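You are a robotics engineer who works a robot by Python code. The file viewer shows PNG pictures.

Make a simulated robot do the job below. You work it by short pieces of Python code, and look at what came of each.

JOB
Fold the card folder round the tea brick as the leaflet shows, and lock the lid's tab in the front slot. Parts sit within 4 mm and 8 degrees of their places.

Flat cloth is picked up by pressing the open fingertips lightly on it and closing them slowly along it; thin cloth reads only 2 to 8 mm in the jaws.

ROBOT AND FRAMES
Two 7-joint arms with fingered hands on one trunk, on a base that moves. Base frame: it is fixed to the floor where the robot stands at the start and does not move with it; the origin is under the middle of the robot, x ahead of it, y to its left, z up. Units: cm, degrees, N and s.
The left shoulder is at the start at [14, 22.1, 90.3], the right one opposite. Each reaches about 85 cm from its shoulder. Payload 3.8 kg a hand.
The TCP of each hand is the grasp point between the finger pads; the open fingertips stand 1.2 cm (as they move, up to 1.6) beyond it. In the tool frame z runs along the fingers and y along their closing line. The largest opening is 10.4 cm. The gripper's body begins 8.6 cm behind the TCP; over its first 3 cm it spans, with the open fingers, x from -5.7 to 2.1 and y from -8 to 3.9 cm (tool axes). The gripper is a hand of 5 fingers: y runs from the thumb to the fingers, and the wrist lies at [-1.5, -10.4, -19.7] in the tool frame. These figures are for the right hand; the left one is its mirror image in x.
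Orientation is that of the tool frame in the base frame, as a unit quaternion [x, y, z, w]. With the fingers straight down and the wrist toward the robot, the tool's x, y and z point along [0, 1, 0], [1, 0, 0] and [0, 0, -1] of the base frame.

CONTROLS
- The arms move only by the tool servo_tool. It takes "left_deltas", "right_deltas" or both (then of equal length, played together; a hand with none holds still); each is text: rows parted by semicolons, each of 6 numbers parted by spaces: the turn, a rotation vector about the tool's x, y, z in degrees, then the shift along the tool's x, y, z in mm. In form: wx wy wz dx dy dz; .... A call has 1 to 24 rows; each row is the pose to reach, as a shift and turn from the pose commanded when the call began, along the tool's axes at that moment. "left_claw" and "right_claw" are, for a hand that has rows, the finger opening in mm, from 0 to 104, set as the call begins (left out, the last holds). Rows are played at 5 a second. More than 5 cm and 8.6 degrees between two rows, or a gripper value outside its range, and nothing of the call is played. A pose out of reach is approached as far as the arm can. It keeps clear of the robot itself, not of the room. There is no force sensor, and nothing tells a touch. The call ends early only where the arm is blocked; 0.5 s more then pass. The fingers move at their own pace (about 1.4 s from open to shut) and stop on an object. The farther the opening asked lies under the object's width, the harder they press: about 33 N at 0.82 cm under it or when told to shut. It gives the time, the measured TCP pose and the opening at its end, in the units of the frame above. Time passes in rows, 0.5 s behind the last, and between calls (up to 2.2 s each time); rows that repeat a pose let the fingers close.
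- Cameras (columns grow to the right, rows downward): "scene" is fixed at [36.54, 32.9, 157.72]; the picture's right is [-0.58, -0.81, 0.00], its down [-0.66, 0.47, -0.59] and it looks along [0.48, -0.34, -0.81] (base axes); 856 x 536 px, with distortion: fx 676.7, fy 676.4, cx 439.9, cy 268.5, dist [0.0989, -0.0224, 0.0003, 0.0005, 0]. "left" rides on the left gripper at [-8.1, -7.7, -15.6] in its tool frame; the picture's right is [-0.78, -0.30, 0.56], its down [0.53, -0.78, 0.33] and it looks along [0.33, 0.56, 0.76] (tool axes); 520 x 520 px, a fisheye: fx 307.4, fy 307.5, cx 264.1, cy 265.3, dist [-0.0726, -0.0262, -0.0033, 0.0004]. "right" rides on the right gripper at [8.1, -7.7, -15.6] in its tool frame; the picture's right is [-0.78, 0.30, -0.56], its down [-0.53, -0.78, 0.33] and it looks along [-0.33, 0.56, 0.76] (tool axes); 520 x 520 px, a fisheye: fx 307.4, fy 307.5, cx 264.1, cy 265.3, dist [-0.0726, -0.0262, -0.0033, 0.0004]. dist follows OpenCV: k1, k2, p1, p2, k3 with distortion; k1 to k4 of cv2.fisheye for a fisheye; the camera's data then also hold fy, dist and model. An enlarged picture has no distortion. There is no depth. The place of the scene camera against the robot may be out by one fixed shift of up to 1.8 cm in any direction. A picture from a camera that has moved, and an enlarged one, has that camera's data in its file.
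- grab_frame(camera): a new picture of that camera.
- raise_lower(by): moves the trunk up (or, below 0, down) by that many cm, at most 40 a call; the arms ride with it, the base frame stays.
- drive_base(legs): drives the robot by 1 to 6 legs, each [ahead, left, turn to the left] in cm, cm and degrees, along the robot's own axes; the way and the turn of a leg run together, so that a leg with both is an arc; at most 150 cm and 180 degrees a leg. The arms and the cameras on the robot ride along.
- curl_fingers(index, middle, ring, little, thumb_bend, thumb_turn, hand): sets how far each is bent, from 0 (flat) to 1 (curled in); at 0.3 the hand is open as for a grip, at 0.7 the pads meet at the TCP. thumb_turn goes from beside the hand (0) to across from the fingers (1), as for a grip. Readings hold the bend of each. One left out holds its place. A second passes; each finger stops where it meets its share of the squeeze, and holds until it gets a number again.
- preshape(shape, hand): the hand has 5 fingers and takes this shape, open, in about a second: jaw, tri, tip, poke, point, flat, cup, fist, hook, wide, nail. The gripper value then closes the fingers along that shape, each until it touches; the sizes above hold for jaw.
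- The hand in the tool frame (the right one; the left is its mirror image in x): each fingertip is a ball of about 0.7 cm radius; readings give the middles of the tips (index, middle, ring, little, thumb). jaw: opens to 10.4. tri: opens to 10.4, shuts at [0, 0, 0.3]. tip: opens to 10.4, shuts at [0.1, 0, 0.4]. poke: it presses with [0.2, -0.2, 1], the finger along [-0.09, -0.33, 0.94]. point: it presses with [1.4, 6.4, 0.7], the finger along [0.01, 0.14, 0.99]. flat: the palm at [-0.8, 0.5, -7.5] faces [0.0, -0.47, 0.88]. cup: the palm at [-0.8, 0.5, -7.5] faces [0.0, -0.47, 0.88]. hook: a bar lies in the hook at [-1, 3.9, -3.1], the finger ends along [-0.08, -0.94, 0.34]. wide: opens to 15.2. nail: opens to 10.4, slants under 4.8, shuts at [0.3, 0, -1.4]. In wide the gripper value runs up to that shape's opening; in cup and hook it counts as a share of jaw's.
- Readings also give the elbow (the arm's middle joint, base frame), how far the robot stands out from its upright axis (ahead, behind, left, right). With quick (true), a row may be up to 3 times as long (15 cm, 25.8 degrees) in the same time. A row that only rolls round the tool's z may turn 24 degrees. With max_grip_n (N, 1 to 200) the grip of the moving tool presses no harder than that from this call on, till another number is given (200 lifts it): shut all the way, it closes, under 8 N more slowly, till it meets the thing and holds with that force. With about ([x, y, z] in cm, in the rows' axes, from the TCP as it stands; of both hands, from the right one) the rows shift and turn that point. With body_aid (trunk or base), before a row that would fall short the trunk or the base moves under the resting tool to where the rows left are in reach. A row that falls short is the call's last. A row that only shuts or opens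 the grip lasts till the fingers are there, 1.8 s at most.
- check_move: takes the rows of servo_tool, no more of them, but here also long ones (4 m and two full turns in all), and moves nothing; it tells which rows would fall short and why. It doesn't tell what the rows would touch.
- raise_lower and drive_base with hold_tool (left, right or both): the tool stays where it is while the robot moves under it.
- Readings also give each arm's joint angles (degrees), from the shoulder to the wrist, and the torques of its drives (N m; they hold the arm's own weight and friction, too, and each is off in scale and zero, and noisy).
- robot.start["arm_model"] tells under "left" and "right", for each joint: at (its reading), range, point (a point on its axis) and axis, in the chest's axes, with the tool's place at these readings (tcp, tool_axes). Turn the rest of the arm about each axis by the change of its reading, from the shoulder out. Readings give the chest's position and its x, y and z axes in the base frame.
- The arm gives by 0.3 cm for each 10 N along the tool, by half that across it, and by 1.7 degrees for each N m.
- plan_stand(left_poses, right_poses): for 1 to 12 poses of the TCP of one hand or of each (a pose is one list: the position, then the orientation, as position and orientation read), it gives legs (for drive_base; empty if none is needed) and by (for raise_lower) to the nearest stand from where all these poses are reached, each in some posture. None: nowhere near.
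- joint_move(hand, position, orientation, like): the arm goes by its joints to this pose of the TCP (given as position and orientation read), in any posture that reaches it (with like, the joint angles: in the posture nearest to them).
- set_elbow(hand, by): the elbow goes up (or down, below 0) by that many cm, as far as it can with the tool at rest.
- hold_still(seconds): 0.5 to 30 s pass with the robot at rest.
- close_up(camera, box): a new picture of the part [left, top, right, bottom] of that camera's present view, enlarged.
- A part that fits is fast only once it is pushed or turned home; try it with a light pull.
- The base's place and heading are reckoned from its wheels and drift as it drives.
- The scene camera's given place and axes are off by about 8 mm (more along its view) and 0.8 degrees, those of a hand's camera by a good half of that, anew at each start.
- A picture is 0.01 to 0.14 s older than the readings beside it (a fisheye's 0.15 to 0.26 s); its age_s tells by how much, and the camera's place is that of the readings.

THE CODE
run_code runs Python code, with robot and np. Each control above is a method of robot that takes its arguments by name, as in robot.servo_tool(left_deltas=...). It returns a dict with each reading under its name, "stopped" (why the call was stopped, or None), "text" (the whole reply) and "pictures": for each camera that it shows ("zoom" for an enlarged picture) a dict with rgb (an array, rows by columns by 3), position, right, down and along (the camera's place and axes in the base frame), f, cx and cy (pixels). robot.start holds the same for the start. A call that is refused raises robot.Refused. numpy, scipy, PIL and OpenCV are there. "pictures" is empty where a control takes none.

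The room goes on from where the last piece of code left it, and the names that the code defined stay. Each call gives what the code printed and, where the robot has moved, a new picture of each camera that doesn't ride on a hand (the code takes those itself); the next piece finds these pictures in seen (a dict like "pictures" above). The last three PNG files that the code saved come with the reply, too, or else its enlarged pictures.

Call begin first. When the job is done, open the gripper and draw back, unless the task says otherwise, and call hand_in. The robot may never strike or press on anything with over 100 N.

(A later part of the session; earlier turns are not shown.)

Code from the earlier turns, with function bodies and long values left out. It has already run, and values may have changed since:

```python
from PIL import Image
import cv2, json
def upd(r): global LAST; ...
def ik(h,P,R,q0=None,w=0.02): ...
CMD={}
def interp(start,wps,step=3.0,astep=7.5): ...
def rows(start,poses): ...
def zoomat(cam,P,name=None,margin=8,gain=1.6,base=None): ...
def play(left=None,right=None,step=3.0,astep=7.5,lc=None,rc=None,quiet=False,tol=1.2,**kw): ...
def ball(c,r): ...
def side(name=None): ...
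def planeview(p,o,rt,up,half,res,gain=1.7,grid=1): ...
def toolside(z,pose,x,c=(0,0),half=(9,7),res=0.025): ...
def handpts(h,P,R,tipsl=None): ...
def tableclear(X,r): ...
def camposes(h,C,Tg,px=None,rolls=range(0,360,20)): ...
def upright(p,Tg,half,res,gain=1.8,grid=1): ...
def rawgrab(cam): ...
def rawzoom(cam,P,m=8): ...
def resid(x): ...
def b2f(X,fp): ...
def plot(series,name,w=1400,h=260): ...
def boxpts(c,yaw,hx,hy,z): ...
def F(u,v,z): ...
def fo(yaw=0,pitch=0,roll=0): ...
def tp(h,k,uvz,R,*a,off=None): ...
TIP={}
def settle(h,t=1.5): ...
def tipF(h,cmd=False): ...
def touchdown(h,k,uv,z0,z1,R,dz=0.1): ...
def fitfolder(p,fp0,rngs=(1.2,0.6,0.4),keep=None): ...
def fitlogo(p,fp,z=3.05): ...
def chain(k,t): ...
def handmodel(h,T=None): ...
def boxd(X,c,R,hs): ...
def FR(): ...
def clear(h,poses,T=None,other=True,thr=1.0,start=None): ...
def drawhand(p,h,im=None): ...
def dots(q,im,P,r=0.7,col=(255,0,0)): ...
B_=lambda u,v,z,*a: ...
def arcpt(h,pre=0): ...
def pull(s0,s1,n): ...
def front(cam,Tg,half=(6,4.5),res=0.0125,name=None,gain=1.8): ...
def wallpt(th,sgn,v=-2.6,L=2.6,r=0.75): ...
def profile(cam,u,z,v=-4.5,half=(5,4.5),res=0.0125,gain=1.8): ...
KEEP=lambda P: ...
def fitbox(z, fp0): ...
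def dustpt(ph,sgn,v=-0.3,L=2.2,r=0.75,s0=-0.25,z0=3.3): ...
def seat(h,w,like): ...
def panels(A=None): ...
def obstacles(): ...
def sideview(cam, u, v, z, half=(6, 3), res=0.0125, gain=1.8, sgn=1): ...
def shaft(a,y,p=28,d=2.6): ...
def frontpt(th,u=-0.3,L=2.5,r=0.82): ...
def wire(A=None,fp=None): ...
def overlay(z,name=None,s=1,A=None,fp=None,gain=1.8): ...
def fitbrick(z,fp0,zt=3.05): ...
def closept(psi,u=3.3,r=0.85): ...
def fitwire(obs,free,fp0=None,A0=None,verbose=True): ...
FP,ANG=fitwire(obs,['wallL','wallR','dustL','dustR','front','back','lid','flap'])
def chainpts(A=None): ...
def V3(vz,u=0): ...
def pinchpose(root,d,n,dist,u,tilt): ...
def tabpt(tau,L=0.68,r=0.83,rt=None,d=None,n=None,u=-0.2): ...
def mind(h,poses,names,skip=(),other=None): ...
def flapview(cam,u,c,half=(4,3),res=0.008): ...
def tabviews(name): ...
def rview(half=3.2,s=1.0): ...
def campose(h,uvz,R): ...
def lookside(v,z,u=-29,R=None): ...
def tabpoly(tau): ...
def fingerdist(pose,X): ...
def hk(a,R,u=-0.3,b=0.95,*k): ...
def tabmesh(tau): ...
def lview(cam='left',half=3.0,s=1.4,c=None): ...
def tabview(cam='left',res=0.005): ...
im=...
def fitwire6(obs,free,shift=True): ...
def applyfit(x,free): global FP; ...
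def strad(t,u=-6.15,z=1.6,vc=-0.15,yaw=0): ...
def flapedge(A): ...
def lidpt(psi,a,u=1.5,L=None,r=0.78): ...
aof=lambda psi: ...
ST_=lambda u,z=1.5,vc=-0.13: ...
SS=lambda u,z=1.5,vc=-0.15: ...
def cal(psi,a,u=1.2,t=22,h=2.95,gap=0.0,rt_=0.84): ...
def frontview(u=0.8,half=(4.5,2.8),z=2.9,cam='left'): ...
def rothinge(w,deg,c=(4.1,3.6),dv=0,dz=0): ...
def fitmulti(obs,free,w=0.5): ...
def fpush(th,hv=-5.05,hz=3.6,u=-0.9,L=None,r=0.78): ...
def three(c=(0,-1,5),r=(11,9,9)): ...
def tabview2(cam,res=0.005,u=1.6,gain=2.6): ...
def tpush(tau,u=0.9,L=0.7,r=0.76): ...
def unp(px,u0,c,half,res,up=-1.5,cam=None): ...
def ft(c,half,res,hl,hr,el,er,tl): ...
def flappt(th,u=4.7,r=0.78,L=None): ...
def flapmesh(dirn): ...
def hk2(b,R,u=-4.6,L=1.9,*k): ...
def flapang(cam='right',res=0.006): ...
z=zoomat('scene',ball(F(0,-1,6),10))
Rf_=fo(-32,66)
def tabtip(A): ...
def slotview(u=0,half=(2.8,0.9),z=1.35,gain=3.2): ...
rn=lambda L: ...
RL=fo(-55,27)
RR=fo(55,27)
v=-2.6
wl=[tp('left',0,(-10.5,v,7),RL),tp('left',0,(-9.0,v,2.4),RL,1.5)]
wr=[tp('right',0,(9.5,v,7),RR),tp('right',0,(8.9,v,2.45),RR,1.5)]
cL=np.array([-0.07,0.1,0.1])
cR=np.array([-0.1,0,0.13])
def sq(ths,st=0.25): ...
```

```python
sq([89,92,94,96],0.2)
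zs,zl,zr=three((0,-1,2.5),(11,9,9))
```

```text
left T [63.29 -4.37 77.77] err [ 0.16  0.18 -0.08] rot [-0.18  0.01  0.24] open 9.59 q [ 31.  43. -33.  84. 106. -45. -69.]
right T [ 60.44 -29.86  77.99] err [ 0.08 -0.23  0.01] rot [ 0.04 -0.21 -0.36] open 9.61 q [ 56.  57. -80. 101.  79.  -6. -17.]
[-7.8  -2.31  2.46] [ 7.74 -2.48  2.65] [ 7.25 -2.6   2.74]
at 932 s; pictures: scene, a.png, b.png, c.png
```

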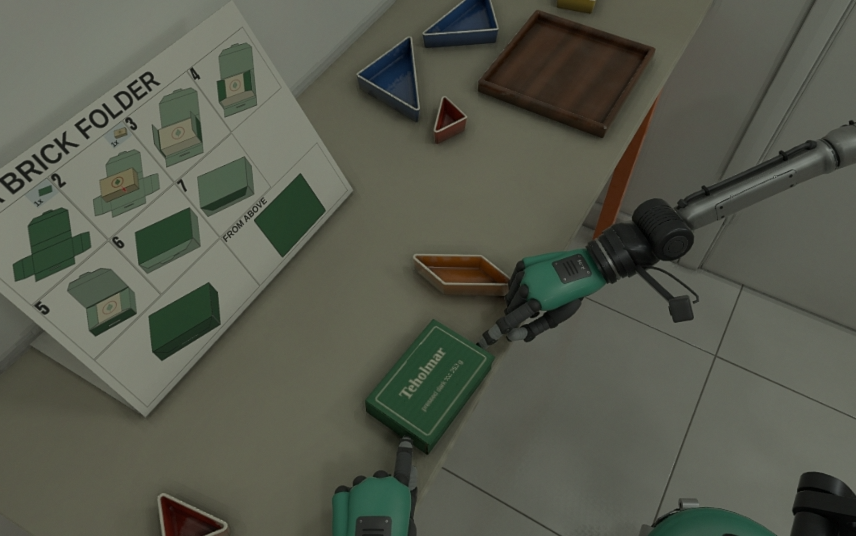

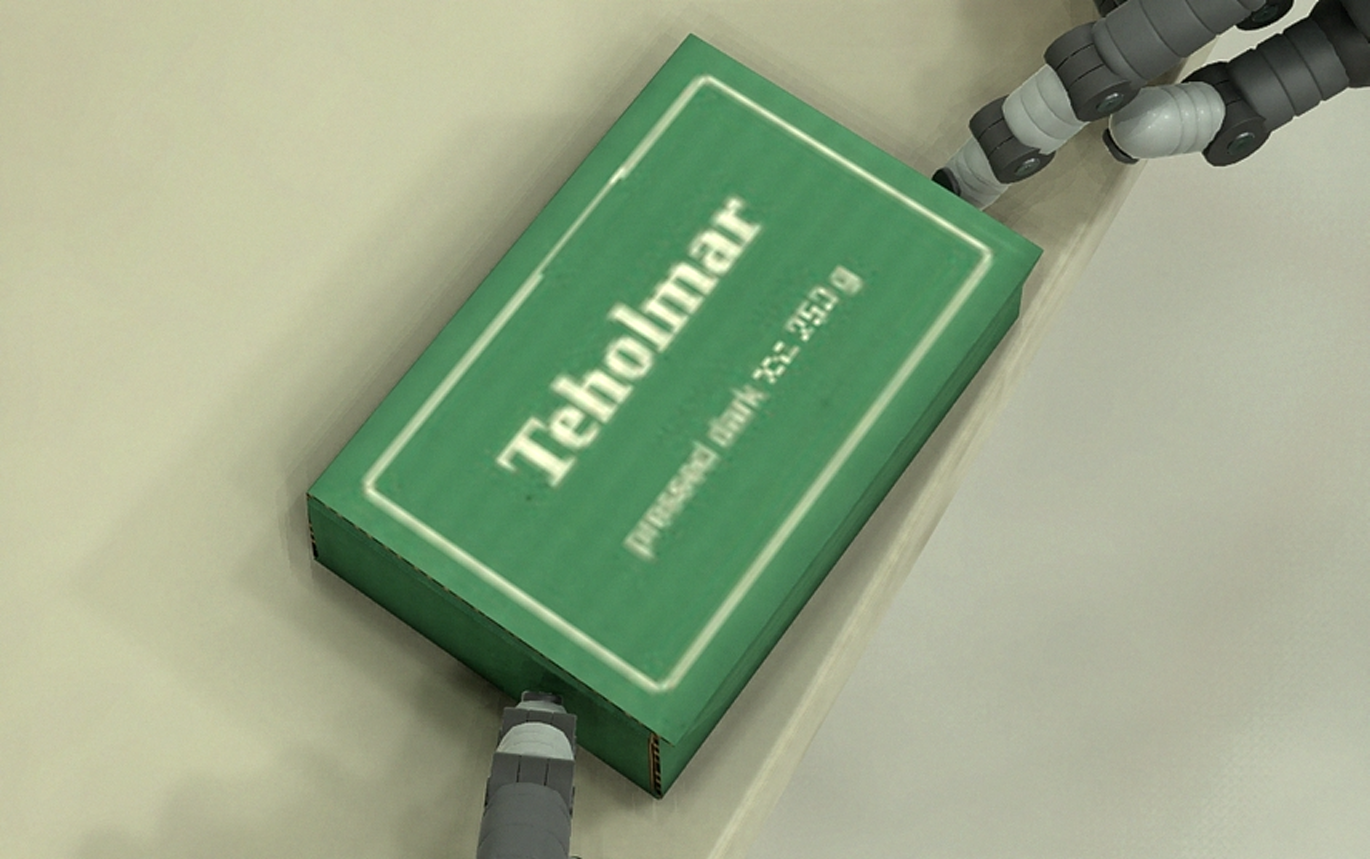

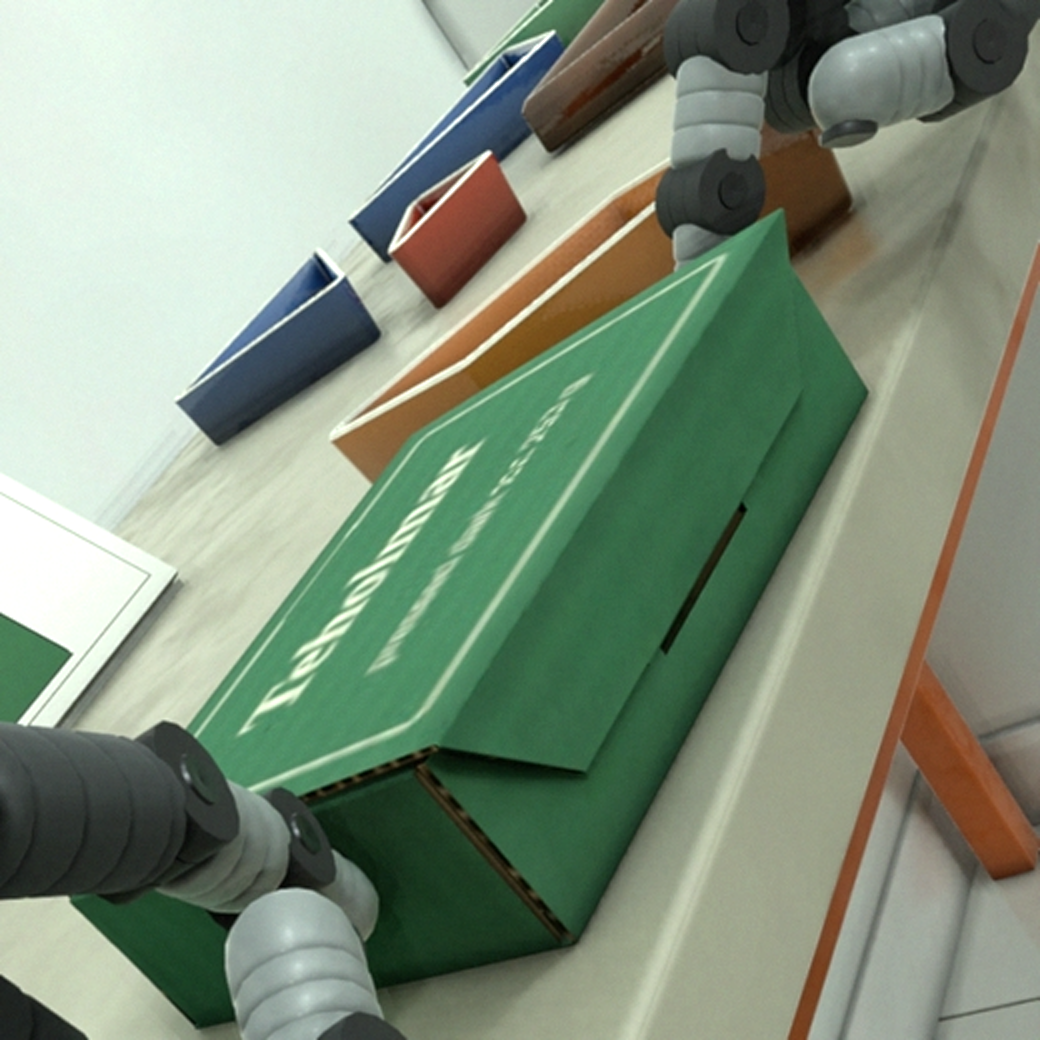

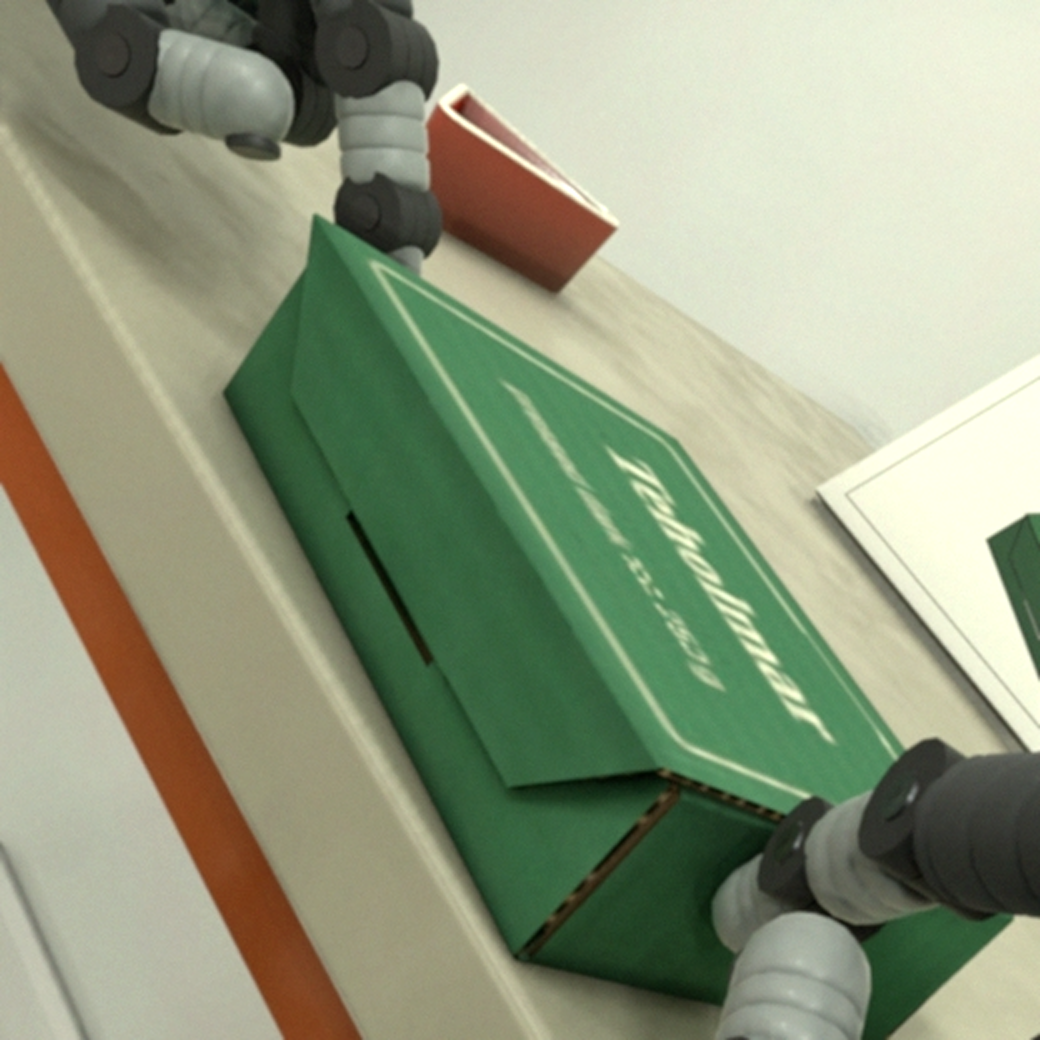

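```python
z1=zoomat('scene',ball(F(-6.8,0,2),6.0)); Image.fromarray(cv2.resize(np.clip(z1['rgb']*2.1,0,255).astype(np.uint8),None,fx=1.6,fy=1.6,interpolation=cv2.INTER_CUBIC)).save('d.png')
sq([92,88,84,80,76,70,62],0.2)
zs,zl,zr=three((0,-1,2.5),(11,9,9))
```

```text
left T [63.23 -3.25 77.09] err [-0.04 -0.11 -0.04] rot [ 0.07  0.08 -0.01] open 9.59 q [ 31.  44. -34.  82. 108. -46. -72.]
right T [ 60.26 -30.92  77.21] err [ 0.03  0.12 -0.05] rot [-0.11  0.02  0.14] open 0.0 q [ 55.  58. -79. 100.  97.  -6. -36.]
[-8.52 -2.48  1.93] [ 8.49 -2.75  2.15] [ 8.66 -2.6   2.02]
at 935 s; pictures: scene, a.png, b.png, c.png
```

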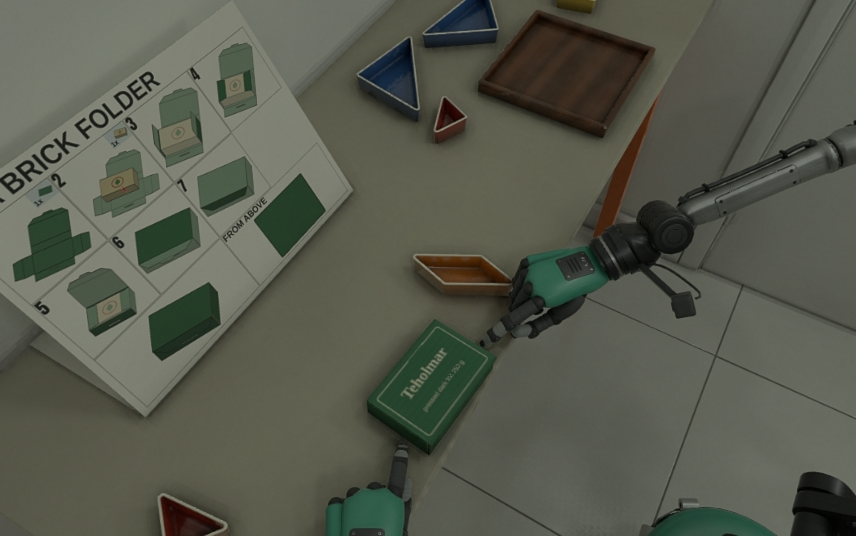

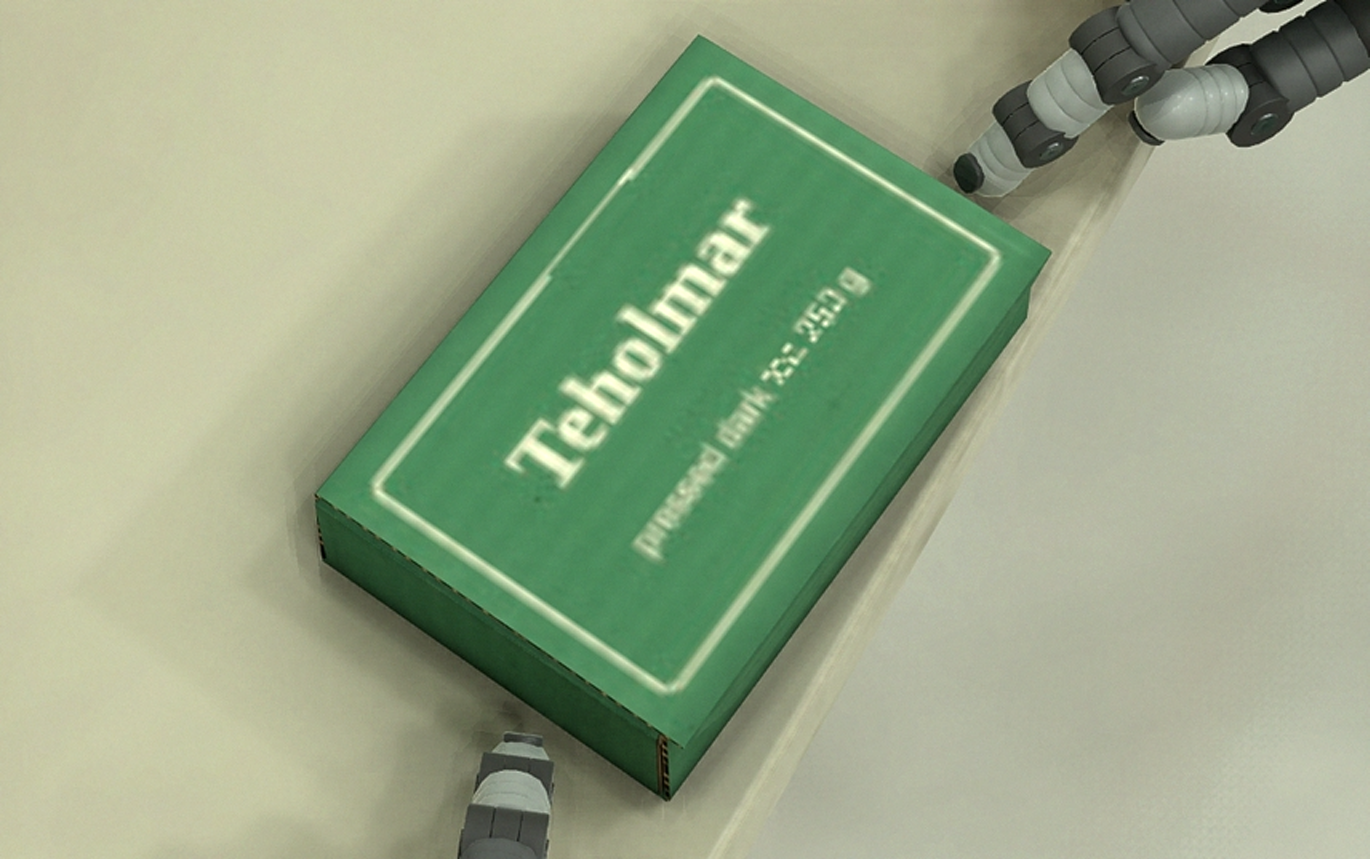

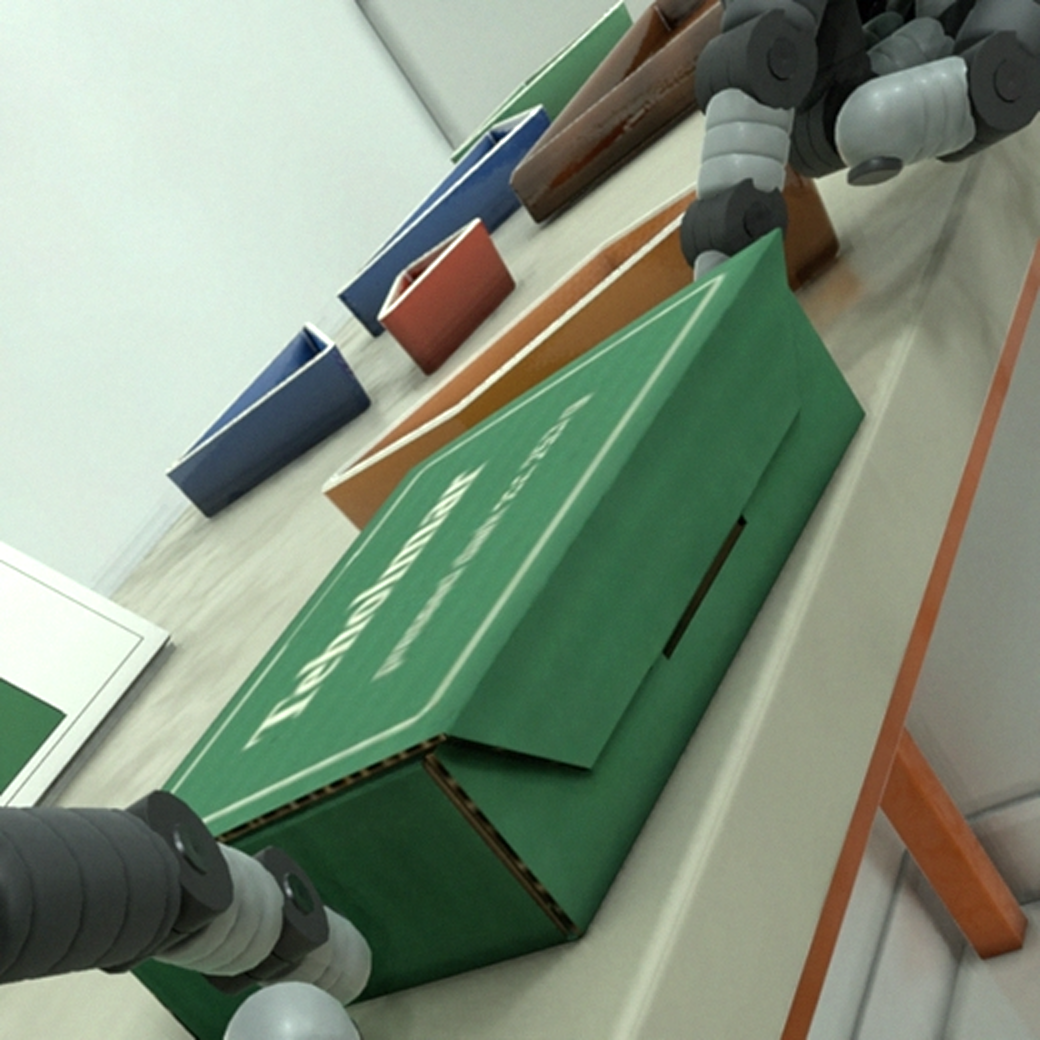

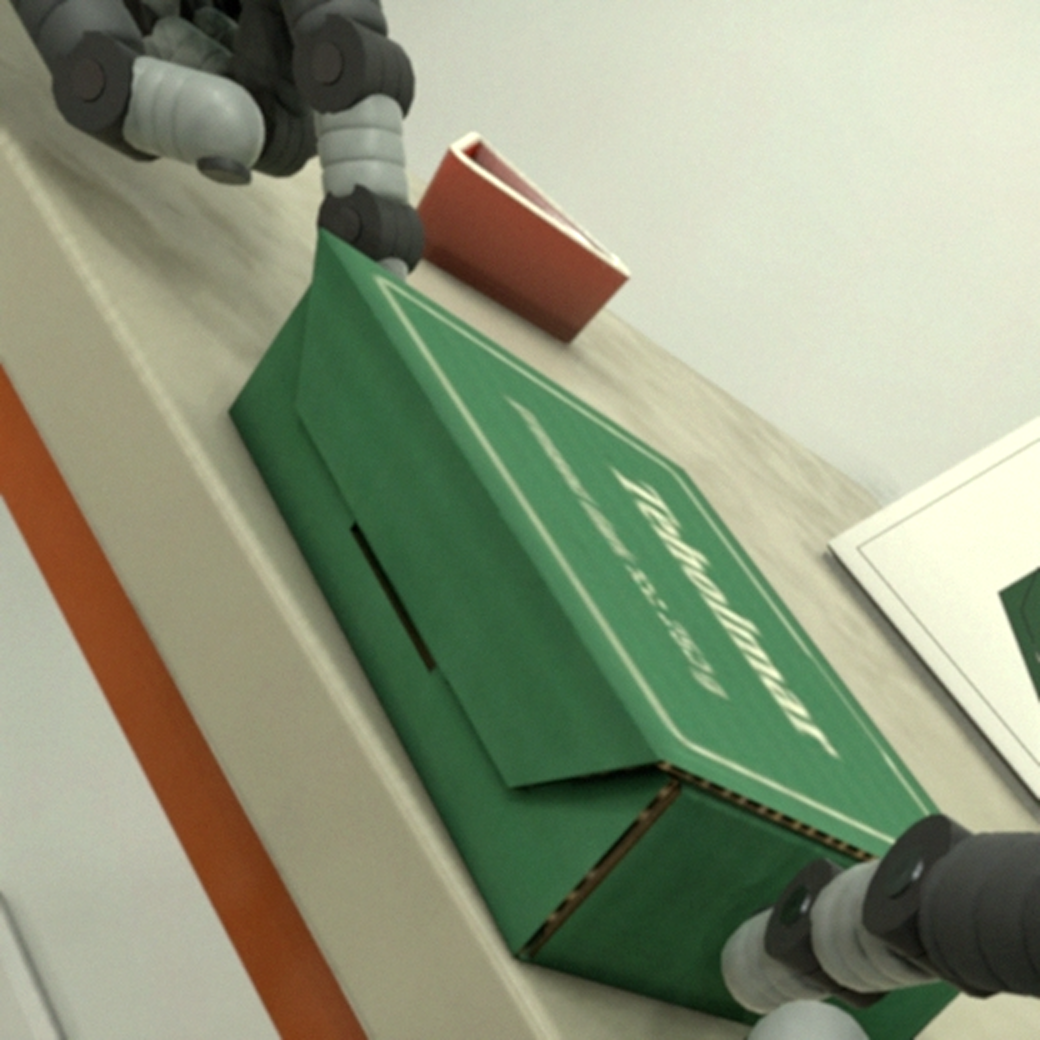

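```python
Ls=[(('lid',0),(315,495)),(('lid',1),(682,745)),(('lid',2),(1051,252)),(('lid',3),(699,35)),(('front',0),(669,800)),(('wL',3),(325,561)),(('wL',1),(659,738))]
Ll=[(('lid',1),(446,737)),(('lid',2),(779,229)),(('flap',1),(587,768)),(('front',0),(578,937)),(('front',3),(865,413)),(('front',1),(431,755)),(('wL',1),(423,758)),(('flap',2),(801,406))]
Lr=[(('lid',1),(321,228)),(('lid',2),(661,762)),(('flap',2),(508,786)),(('flap',1),(297,405)),(('front',0),(229,411)),(('front',3),(518,958)),(('front',2),(673,782)),(('wR',1),(681,787)),(('lid',0),(682,466))]
fp,A=fitmulti([(zs,1.6,Ls),(zl,2,Ll),(zr,2,Lr)],['wallL','wallR','front','back','lid','flap'])
FP=fp.copy(); ANG.update(A); ANG['dustL']=ANG['dustR']=90
play(left=[tp('left',0,(-10,-2.6,2.6),RL,1.0),tp('left',0,(-11,-3.5,8),RL)],right=[tp('right',0,(8.9,-2.8,3.2),RR,1.0),tp('right',0,(10,-4,8),RR)])
```

```text
dF [ 0.07 -0.07] dyaw -0.1 {'wallL': 90.0, 'wallR': 89.4, 'front': 91.1, 'back': 93.0, 'lid': 87.1, 'flap': 94.8} cams [ 0.05 -0.   -0.01  0.05 -0.03  0.02 -0.12  0.03 -0.1 ] res [0.02 0.07 0.02 0.03 0.05 0.09 0.05 0.04 0.03 0.04 0.04 0.06 0.02 0.07 0.03 0.02 0.02 0.03 0.05 0.01 0.03 0.01 0.04 0.03]
left T [62.36 -0.94 82.89] err [-0.09 -0.1  -0.12] rot [ 0.07  0.08 -0.01] open 9.59 q [ 31.  51. -30.  90. 109. -48. -66.]
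right T [ 58.5  -32.38  82.99] err [-0.1  -0.   -0.12] rot [-0.08  0.07 -0.08] open 0.0 q [ 61.  67. -81. 111.  82.  -9. -16.]
at 936 s; pictures: scene
```

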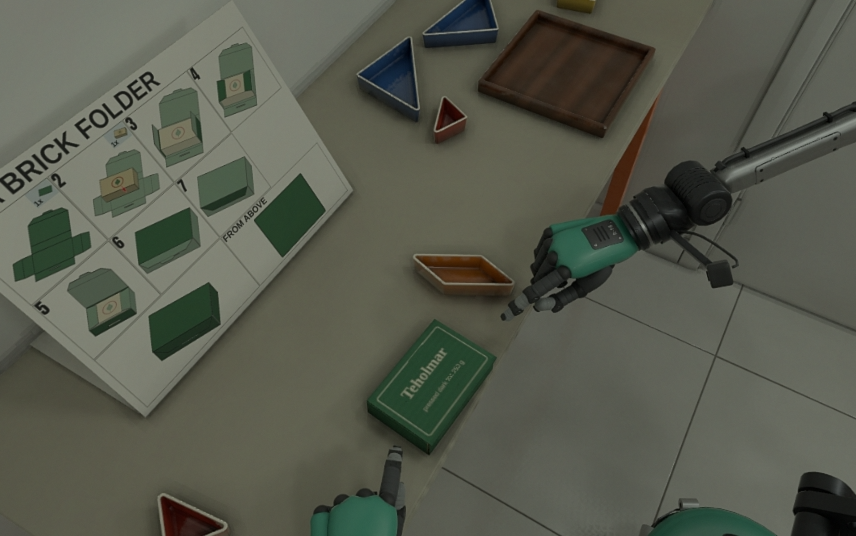

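```python
for z_ in (5,6,7,8):
    w=lookside(-5.1,z_); print(z_, b2f(w[0]+w[1]@TIP['left'][0],FP).round(1)); clear('left',[w])
```

```text
5 [[-15.8  11.1  -1.5]]
left clearance {('table', 't2'): -2.58, ('table', 'i3T'): -2.26, ('table', 't3'): -2.22, ('red', 'l2'): -0.63, ('red', 'l3'): -1.45, ('table', 'i3'): -1.91, ('table', 'm2'): -2.02, ('table', 'm3'): -1.63, ('red', 'r2'): 0.11, ('red', 'r3'): -0.74, ('red', 'r3T'): -1.04, ('red', 'l3T'): -1.77, ('table', 'm1'): -1.19, ('table', 'r2'): -1.6, ('table', 'r3'): -1.23, ('table', 't1'): -1.21, ('table', 't3T'): -1.52, ('table', 'i2'): -0.8, ('table', 'm3T'): -0.67, ('table', 'r1'): -0.8, ('table', 'l2'): -0.87, ('table', 'l3'): -0.58, ('red', 'm3T'): -0.01, ('table', 'r3T'): -0.32, ('red', 'm3'): 0.32, ('red', 'l1'): 0.1, ('red', 'palm'): -1.29, ('table', 'l1'): 0.17, ('table', 'l3T'): 0.08, ('red', 't1'): -0.36, ('red', 'flange'): -0.21, ('table', 'flange'): 0.91}
6 [[-15.8  11.1  -0.5]]
left clearance {('red', 'l2'): -0.76, ('table', 't2'): -1.72, ('red', 'r3'): -0.89, ('red', 'l3'): -1.63, ('red', 'l3T'): -1.72, ('table', 'i3'): -0.91, ('table', 'i3T'): -1.3, ('table', 'm2'): -1.02, ('table', 't3'): -1.22, ('red', 'r2'): -0.13, ('red', 'r3T'): -1.17, ('table', 'm3'): -0.63, ('table', 'r2'): -0.6, ('table', 't3T'): -0.52, ('table', 'm1'): -0.19, ('table', 'r3'): -0.23, ('table', 't1'): -0.21, ('red', 'm3'): 0.27, ('red', 'm3T'): -0.01, ('table', 'i2'): 0.2, ('table', 'm3T'): 0.33, ('table', 'r1'): 0.2, ('table', 'l2'): 0.13, ('table', 'l3'): 0.42, ('red', 'l1'): 0.45, ('red', 't1'): -0.36, ('red', 'palm'): -0.3, ('table', 'r3T'): 0.68, ('red', 'flange'): 0.43}
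7 [[-15.8  11.1   0.5]]
left clearance {('red', 'l2'): -0.76, ('red', 'l3'): -1.16, ('red', 'r2'): -0.13, ('red', 'r3'): -0.89, ('red', 'r3T'): -1.12, ('table', 'i3T'): -0.3, ('table', 't2'): -0.72, ('red', 'l3T'): -0.72, ('table', 'i3'): 0.09, ('table', 'm2'): -0.02, ('table', 't3'): -0.22, ('red', 'm3'): 0.27, ('red', 'm3T'): -0.01, ('table', 'm3'): 0.37, ('table', 'r2'): 0.4, ('table', 't3T'): 0.48, ('red', 't1'): -0.35, ('table', 'm1'): 0.81, ('table', 'r3'): 0.77, ('table', 't1'): 0.79, ('red', 'l1'): 0.8, ('red', 'palm'): 0.69}
8 [[-15.8  11.1   1.5]]
left clearance {('red', 'r2'): -0.13, ('red', 'r3'): -0.61, ('red', 'l2'): -0.67, ('red', 'l3'): -0.38, ('red', 'm3'): 0.27, ('red', 'm3T'): 0.02, ('red', 'r3T'): -0.12, ('table', 't2'): 0.28, ('red', 'l3T'): 0.28, ('table', 'i3T'): 0.7, ('table', 'm2'): 0.98, ('table', 't3'): 0.78, ('red', 't1'): 0.07}
at 936 s; pictures: none, as the robot has not moved
```

```python
for z_,u_ in ((12,-25),(13,-24),(14,-22)):
    w=lookside(-5.1,z_,u_); print(z_, b2f(w[0]+w[1]@TIP['left'][0],FP).round(1)); clear('left',[w],thr=2.0)
```

```text
12 [[-11.8  11.1   5.5]]
left clearance {}
13 [[-10.8  11.1   6.5]]
left clearance {}
14 [[-8.8 11.1  7.5]]
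left clearance {}
at 936 s; pictures: none, as the robot has not moved
```

```python
w=lookside(-5.1,12,-25); wl=[tp('left',0,(-12,0,9),RL),w]
clear('left',wl,thr=2.0); play(left=wl)
upd(robot.hold_still(seconds=0.6))
im=flapview('left',-6.79,(-3.6,2.0),half=(3,2.2),res=0.005); Image.fromarray(im).save('a.png')
z=zoomat('left',ball(F(-1,-4.8,2),6)); Image.fromarray(cv2.resize(np.clip(z['rgb']*2.3,0,255).astype(np.uint8),None,fx=2,fy=2,interpolation=cv2.INTER_CUBIC)).save('b.png')
im=sideview('left',-6.79,-0.2,1.8,half=(6,2.6),res=0.009,sgn=-1,gain=2.4); Image.fromarray(im).save('c.png')
```

```text
left clearance {}
Traceback (most recent call last):
  File "code197", line 3, in <module>
    clear('left',wl,thr=2.0); play(left=wl)
                              ~~~~^^^^^^^^^
  File "code12", line 14, in play
    if 'every row is in reach' not in t: raise Short(t)
                                         ^^^^^^^^^^^^^^
Short: left hand would fall short: row 7 (row 7: the arm is stretched; short by 1.1 cm and 0.0 degrees; the last pose is in reach with the trunk moved by -10.0 cm; with body_aid the robot looks for a place from which the rows are in reach)
left fingertips at the last pose, as now bent (base frame): [[74.7, 25.5, 83.3], [69.3, 33.0, 84.9], [69.9, 34.5, 85.2], [70.5, 35.6, 85.5], [71.2, 27.8, 84.1]]
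at 936 s; pictures: scene
```

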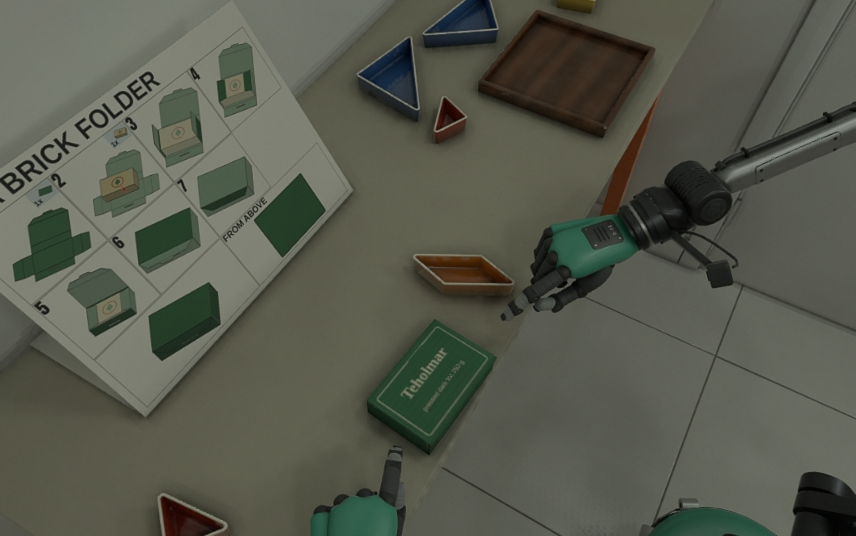

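```python
def reach(h,w):
    seq=interp(CMD[h],w,3.0,7.5)
    return 'every row is in reach' in robot.check_move(**{h+'_deltas':rows(CMD[h],seq[:24])})['text']
for (yw,pt) in ((-58,30),(-65,35),(-70,40),(-50,35)):
  for z_,u_ in ((12,-25),(14,-24),(15,-22),(11,-27)):
    w=lookside(-5.2,z_,u_,fo(yw,pt)); wl=[tp('left',0,(-12,0,9),RL),w]
    ok=reach('left',wl); print(yw,pt,z_,u_,ok,b2f(w[0]+w[1]@TIP['left'][0],FP).round(1),end=' ')
    if ok: clear('left',wl,thr=2.0)
    else: print()
```

```text
-58 30 12 -25 False [[-11.8  11.    5.5]] 
-58 30 14 -24 True [[-10.8  11.    7.5]] left clearance {}
-58 30 15 -22 True [[-8.8 11.   8.5]] left clearance {}
-58 30 11 -27 False [[-13.8  11.    4.5]] 
-65 35 12 -25 False [[-9.4  9.5  7.3]] 
-65 35 14 -24 False [[-8.4  9.5  9.3]] 
-65 35 15 -22 True [[-6.4  9.5 10.3]] left clearance {}
-65 35 11 -27 False [[-11.4   9.5   6.3]] 
-70 40 12 -25 False [[-7.9  8.2  9.1]] 
-70 40 14 -24 False [[-6.9  8.2 11.1]] 
-70 40 15 -22 False [[-4.9  8.2 12.1]] 
-70 40 11 -27 False [[-9.9  8.2  8.1]] 
-50 35 12 -25 True [[-13.8  13.    7.3]] left clearance {}
-50 35 14 -24 True [[-12.8  13.    9.3]] left clearance {}
-50 35 15 -22 True [[-10.8  13.   10.3]] left clearance {}
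-50 35 11 -27 False [[-15.8  13.    6.3]]
at 936 s; pictures: scene
```

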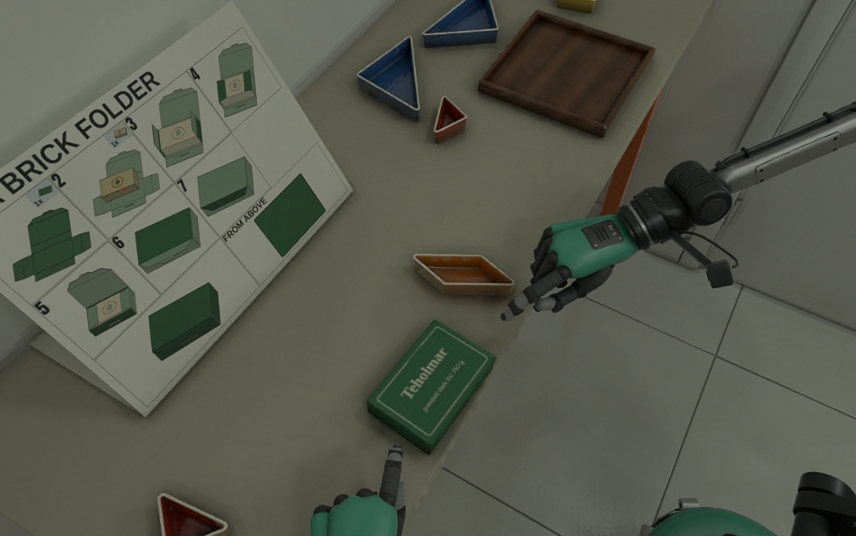

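```python
w=lookside(-5.2,14,-24); wl=[tp('left',0,(-12,0,9),RL),w]
play(left=wl)
upd(robot.hold_still(seconds=0.6))
def big(z,name,s=2,g=2.3): Image.fromarray(cv2.resize(np.clip(z['rgb']*g,0,255).astype(np.uint8),None,fx=s,fy=s,interpolation=cv2.INTER_CUBIC)).save(name)
im=flapview('left',-6.79,(-3.6,2.0),half=(3,2.2),res=0.005); Image.fromarray(im).save('a.png')
z=zoomat('left',ball(F(-1,-4.8,2),6)); big(z,'b.png')
im=sideview('left',-6.79,-0.2,1.8,half=(6,2.6),res=0.009,sgn=-1,gain=2.4); Image.fromarray(im).save('c.png')
```

```text
left T [77.07 -2.76 82.26] err [-0.13 -0.12  0.02] rot [-0.17 -0.08 -0.2 ] open 9.59 q [ 72.  16. -36.  13. 112. -68. -98.]
at 939 s; pictures: scene, a.png, b.png, c.png
```

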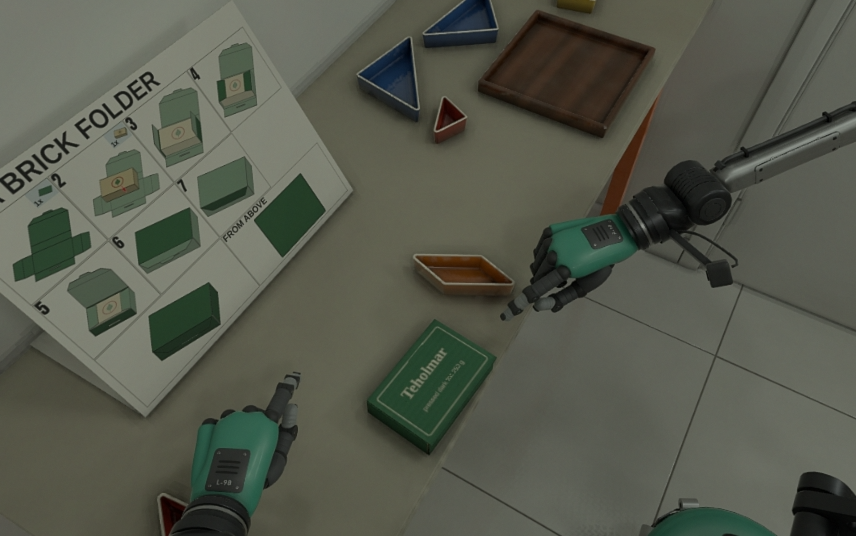

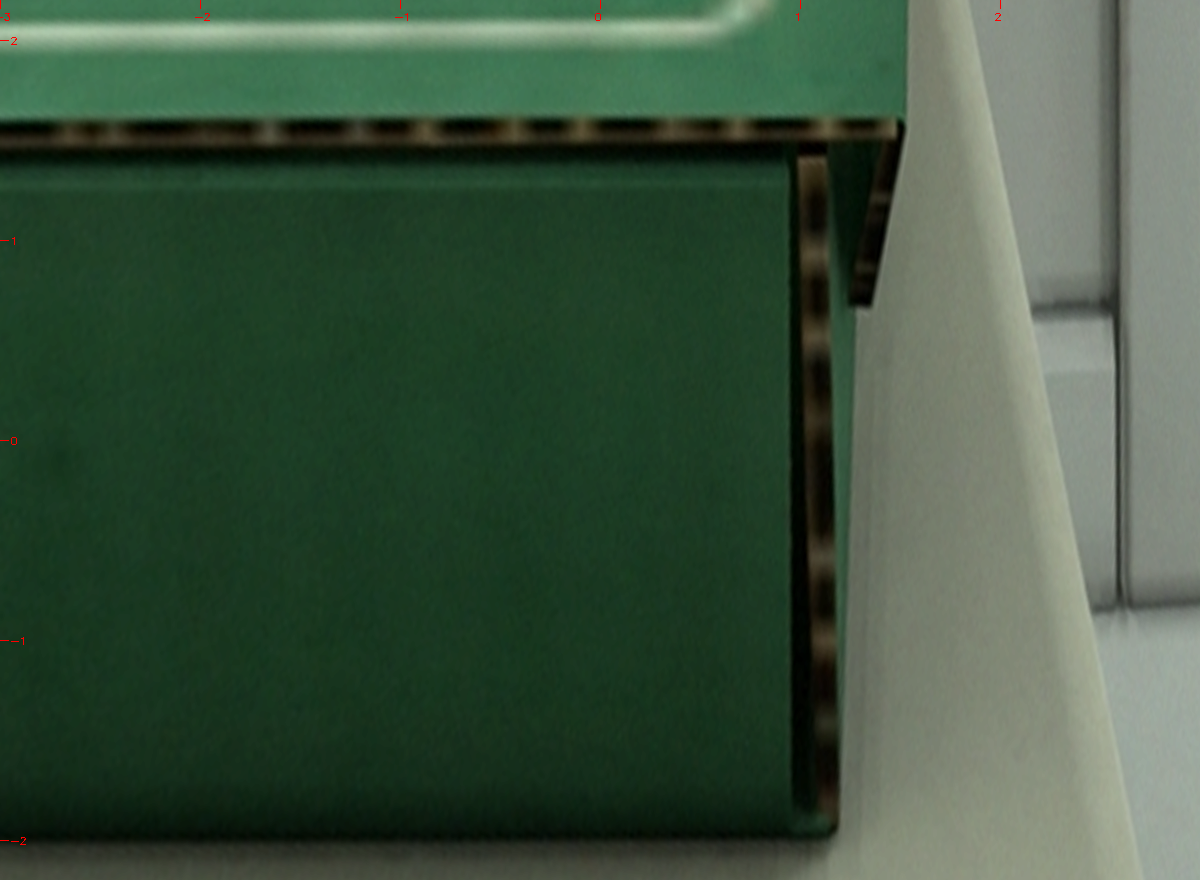

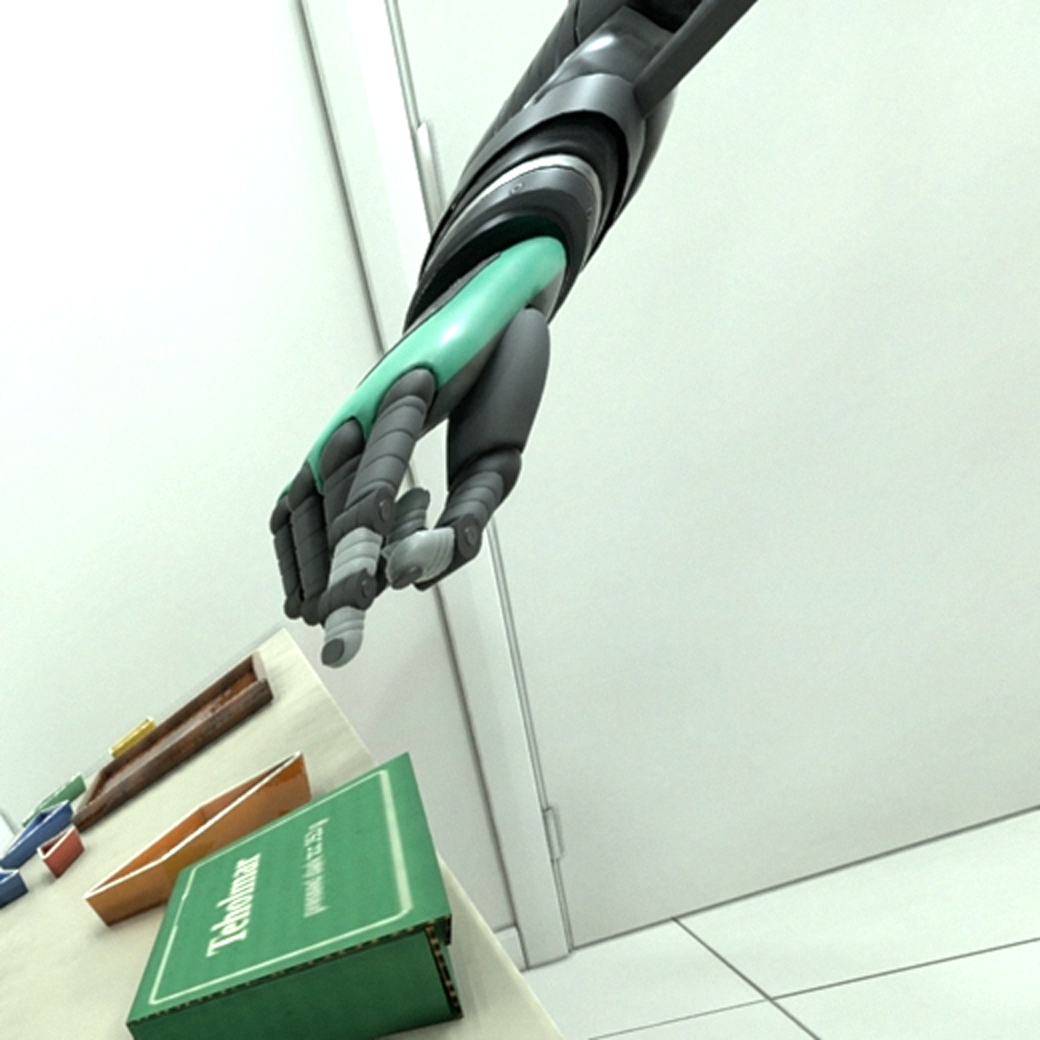

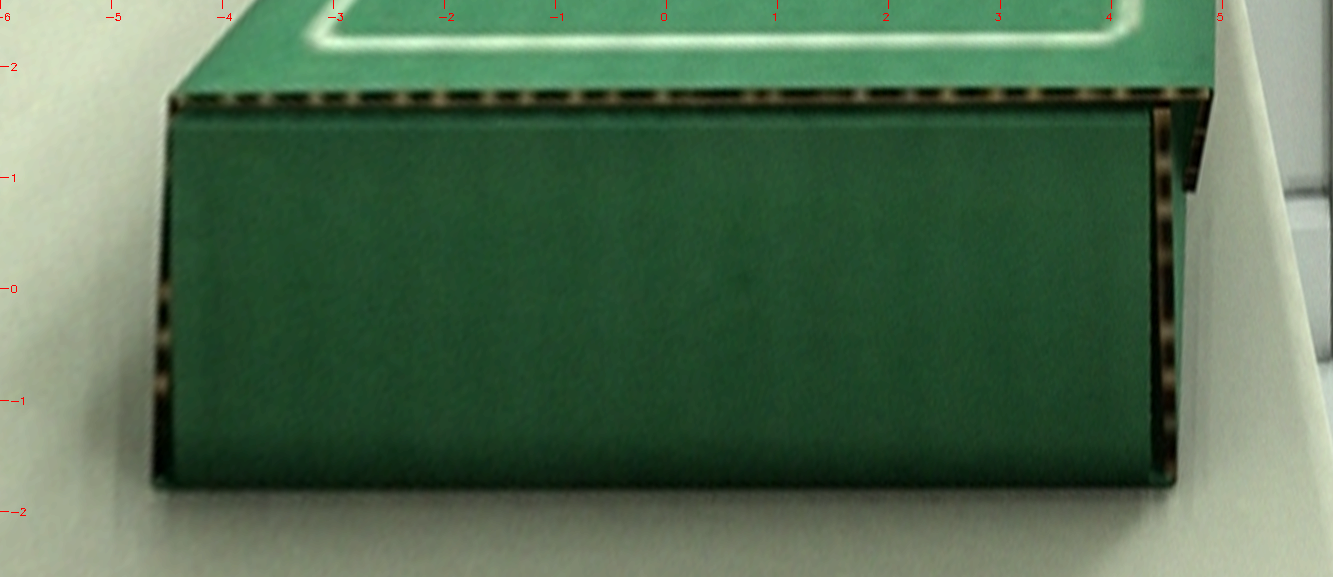

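```python
ANG.update(front=91,back=92.3,lid=87.7,flap=94)
cl=np.array([-8.1,-7.7,-15.6])
for R_,tip in ((Rf_,(0,-8,1)),(fo(-32,66),(4,-8,1)),(fo(-32,66),(8,-8,0)),(fo(-20,66),(6,-8,0))):
    w=tp('left',0,tip,R_); print(b2f(w[0]+w[1]@cl,FP).round(1), ik('left',w[0],w[1]) if False else '')
```

```text
[[ -4.2 -28.5  -5.4]] 
[[ -0.8 -28.4  -5.4]] 
[[  3.2 -28.4  -6.4]] 
[[  5.5 -28.9  -6.4]] 
at 939 s; pictures: none, as the robot has not moved
```

```python
Rf_=fo(-32,66)
wl=[tp('left',0,(-12,0,10),RL),tp('left',0,(-8,-8,10),fo(-45,45)),tp('left',0,(0,-9,7),Rf_),tp('left',0,(4,-8.5,0.0),Rf_)]
wr=[tp('right',0,(14,-5,12),RR)]
clear('left',wl,thr=2.0,other=wr[-1]); clear('right',wr,thr=2.0)
play(right=wr); play(left=wl)
upd(robot.hold_still(seconds=0.6))
Image.fromarray(slotview(gain=3.0)).save('a.png')
Image.fromarray(slotview(gain=9.0)).save('b.png')
Image.fromarray(profile('left',0,1.8,v=-4.8,half=(7.5,2.4),res=0.011,gain=2.6)).save('c.png')
```

```text
left clearance {}
right clearance {}
right T [ 57.08 -36.19  87.03] err [-0.12  0.06 -0.08] rot [-0.16 -0.05  0.  ] open 0.0 q [ 60.  76. -75. 117. 104. -13. -35.]
left T [ 56.24 -18.3   72.26] err [-0.08 -0.18  0.07] rot [-0.12 -0.19  0.23] open 9.59 q [  -2.   -2.   -7.   77.  134.  -46. -141.]
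at 944 s; pictures: scene, a.png, b.png, c.png
```

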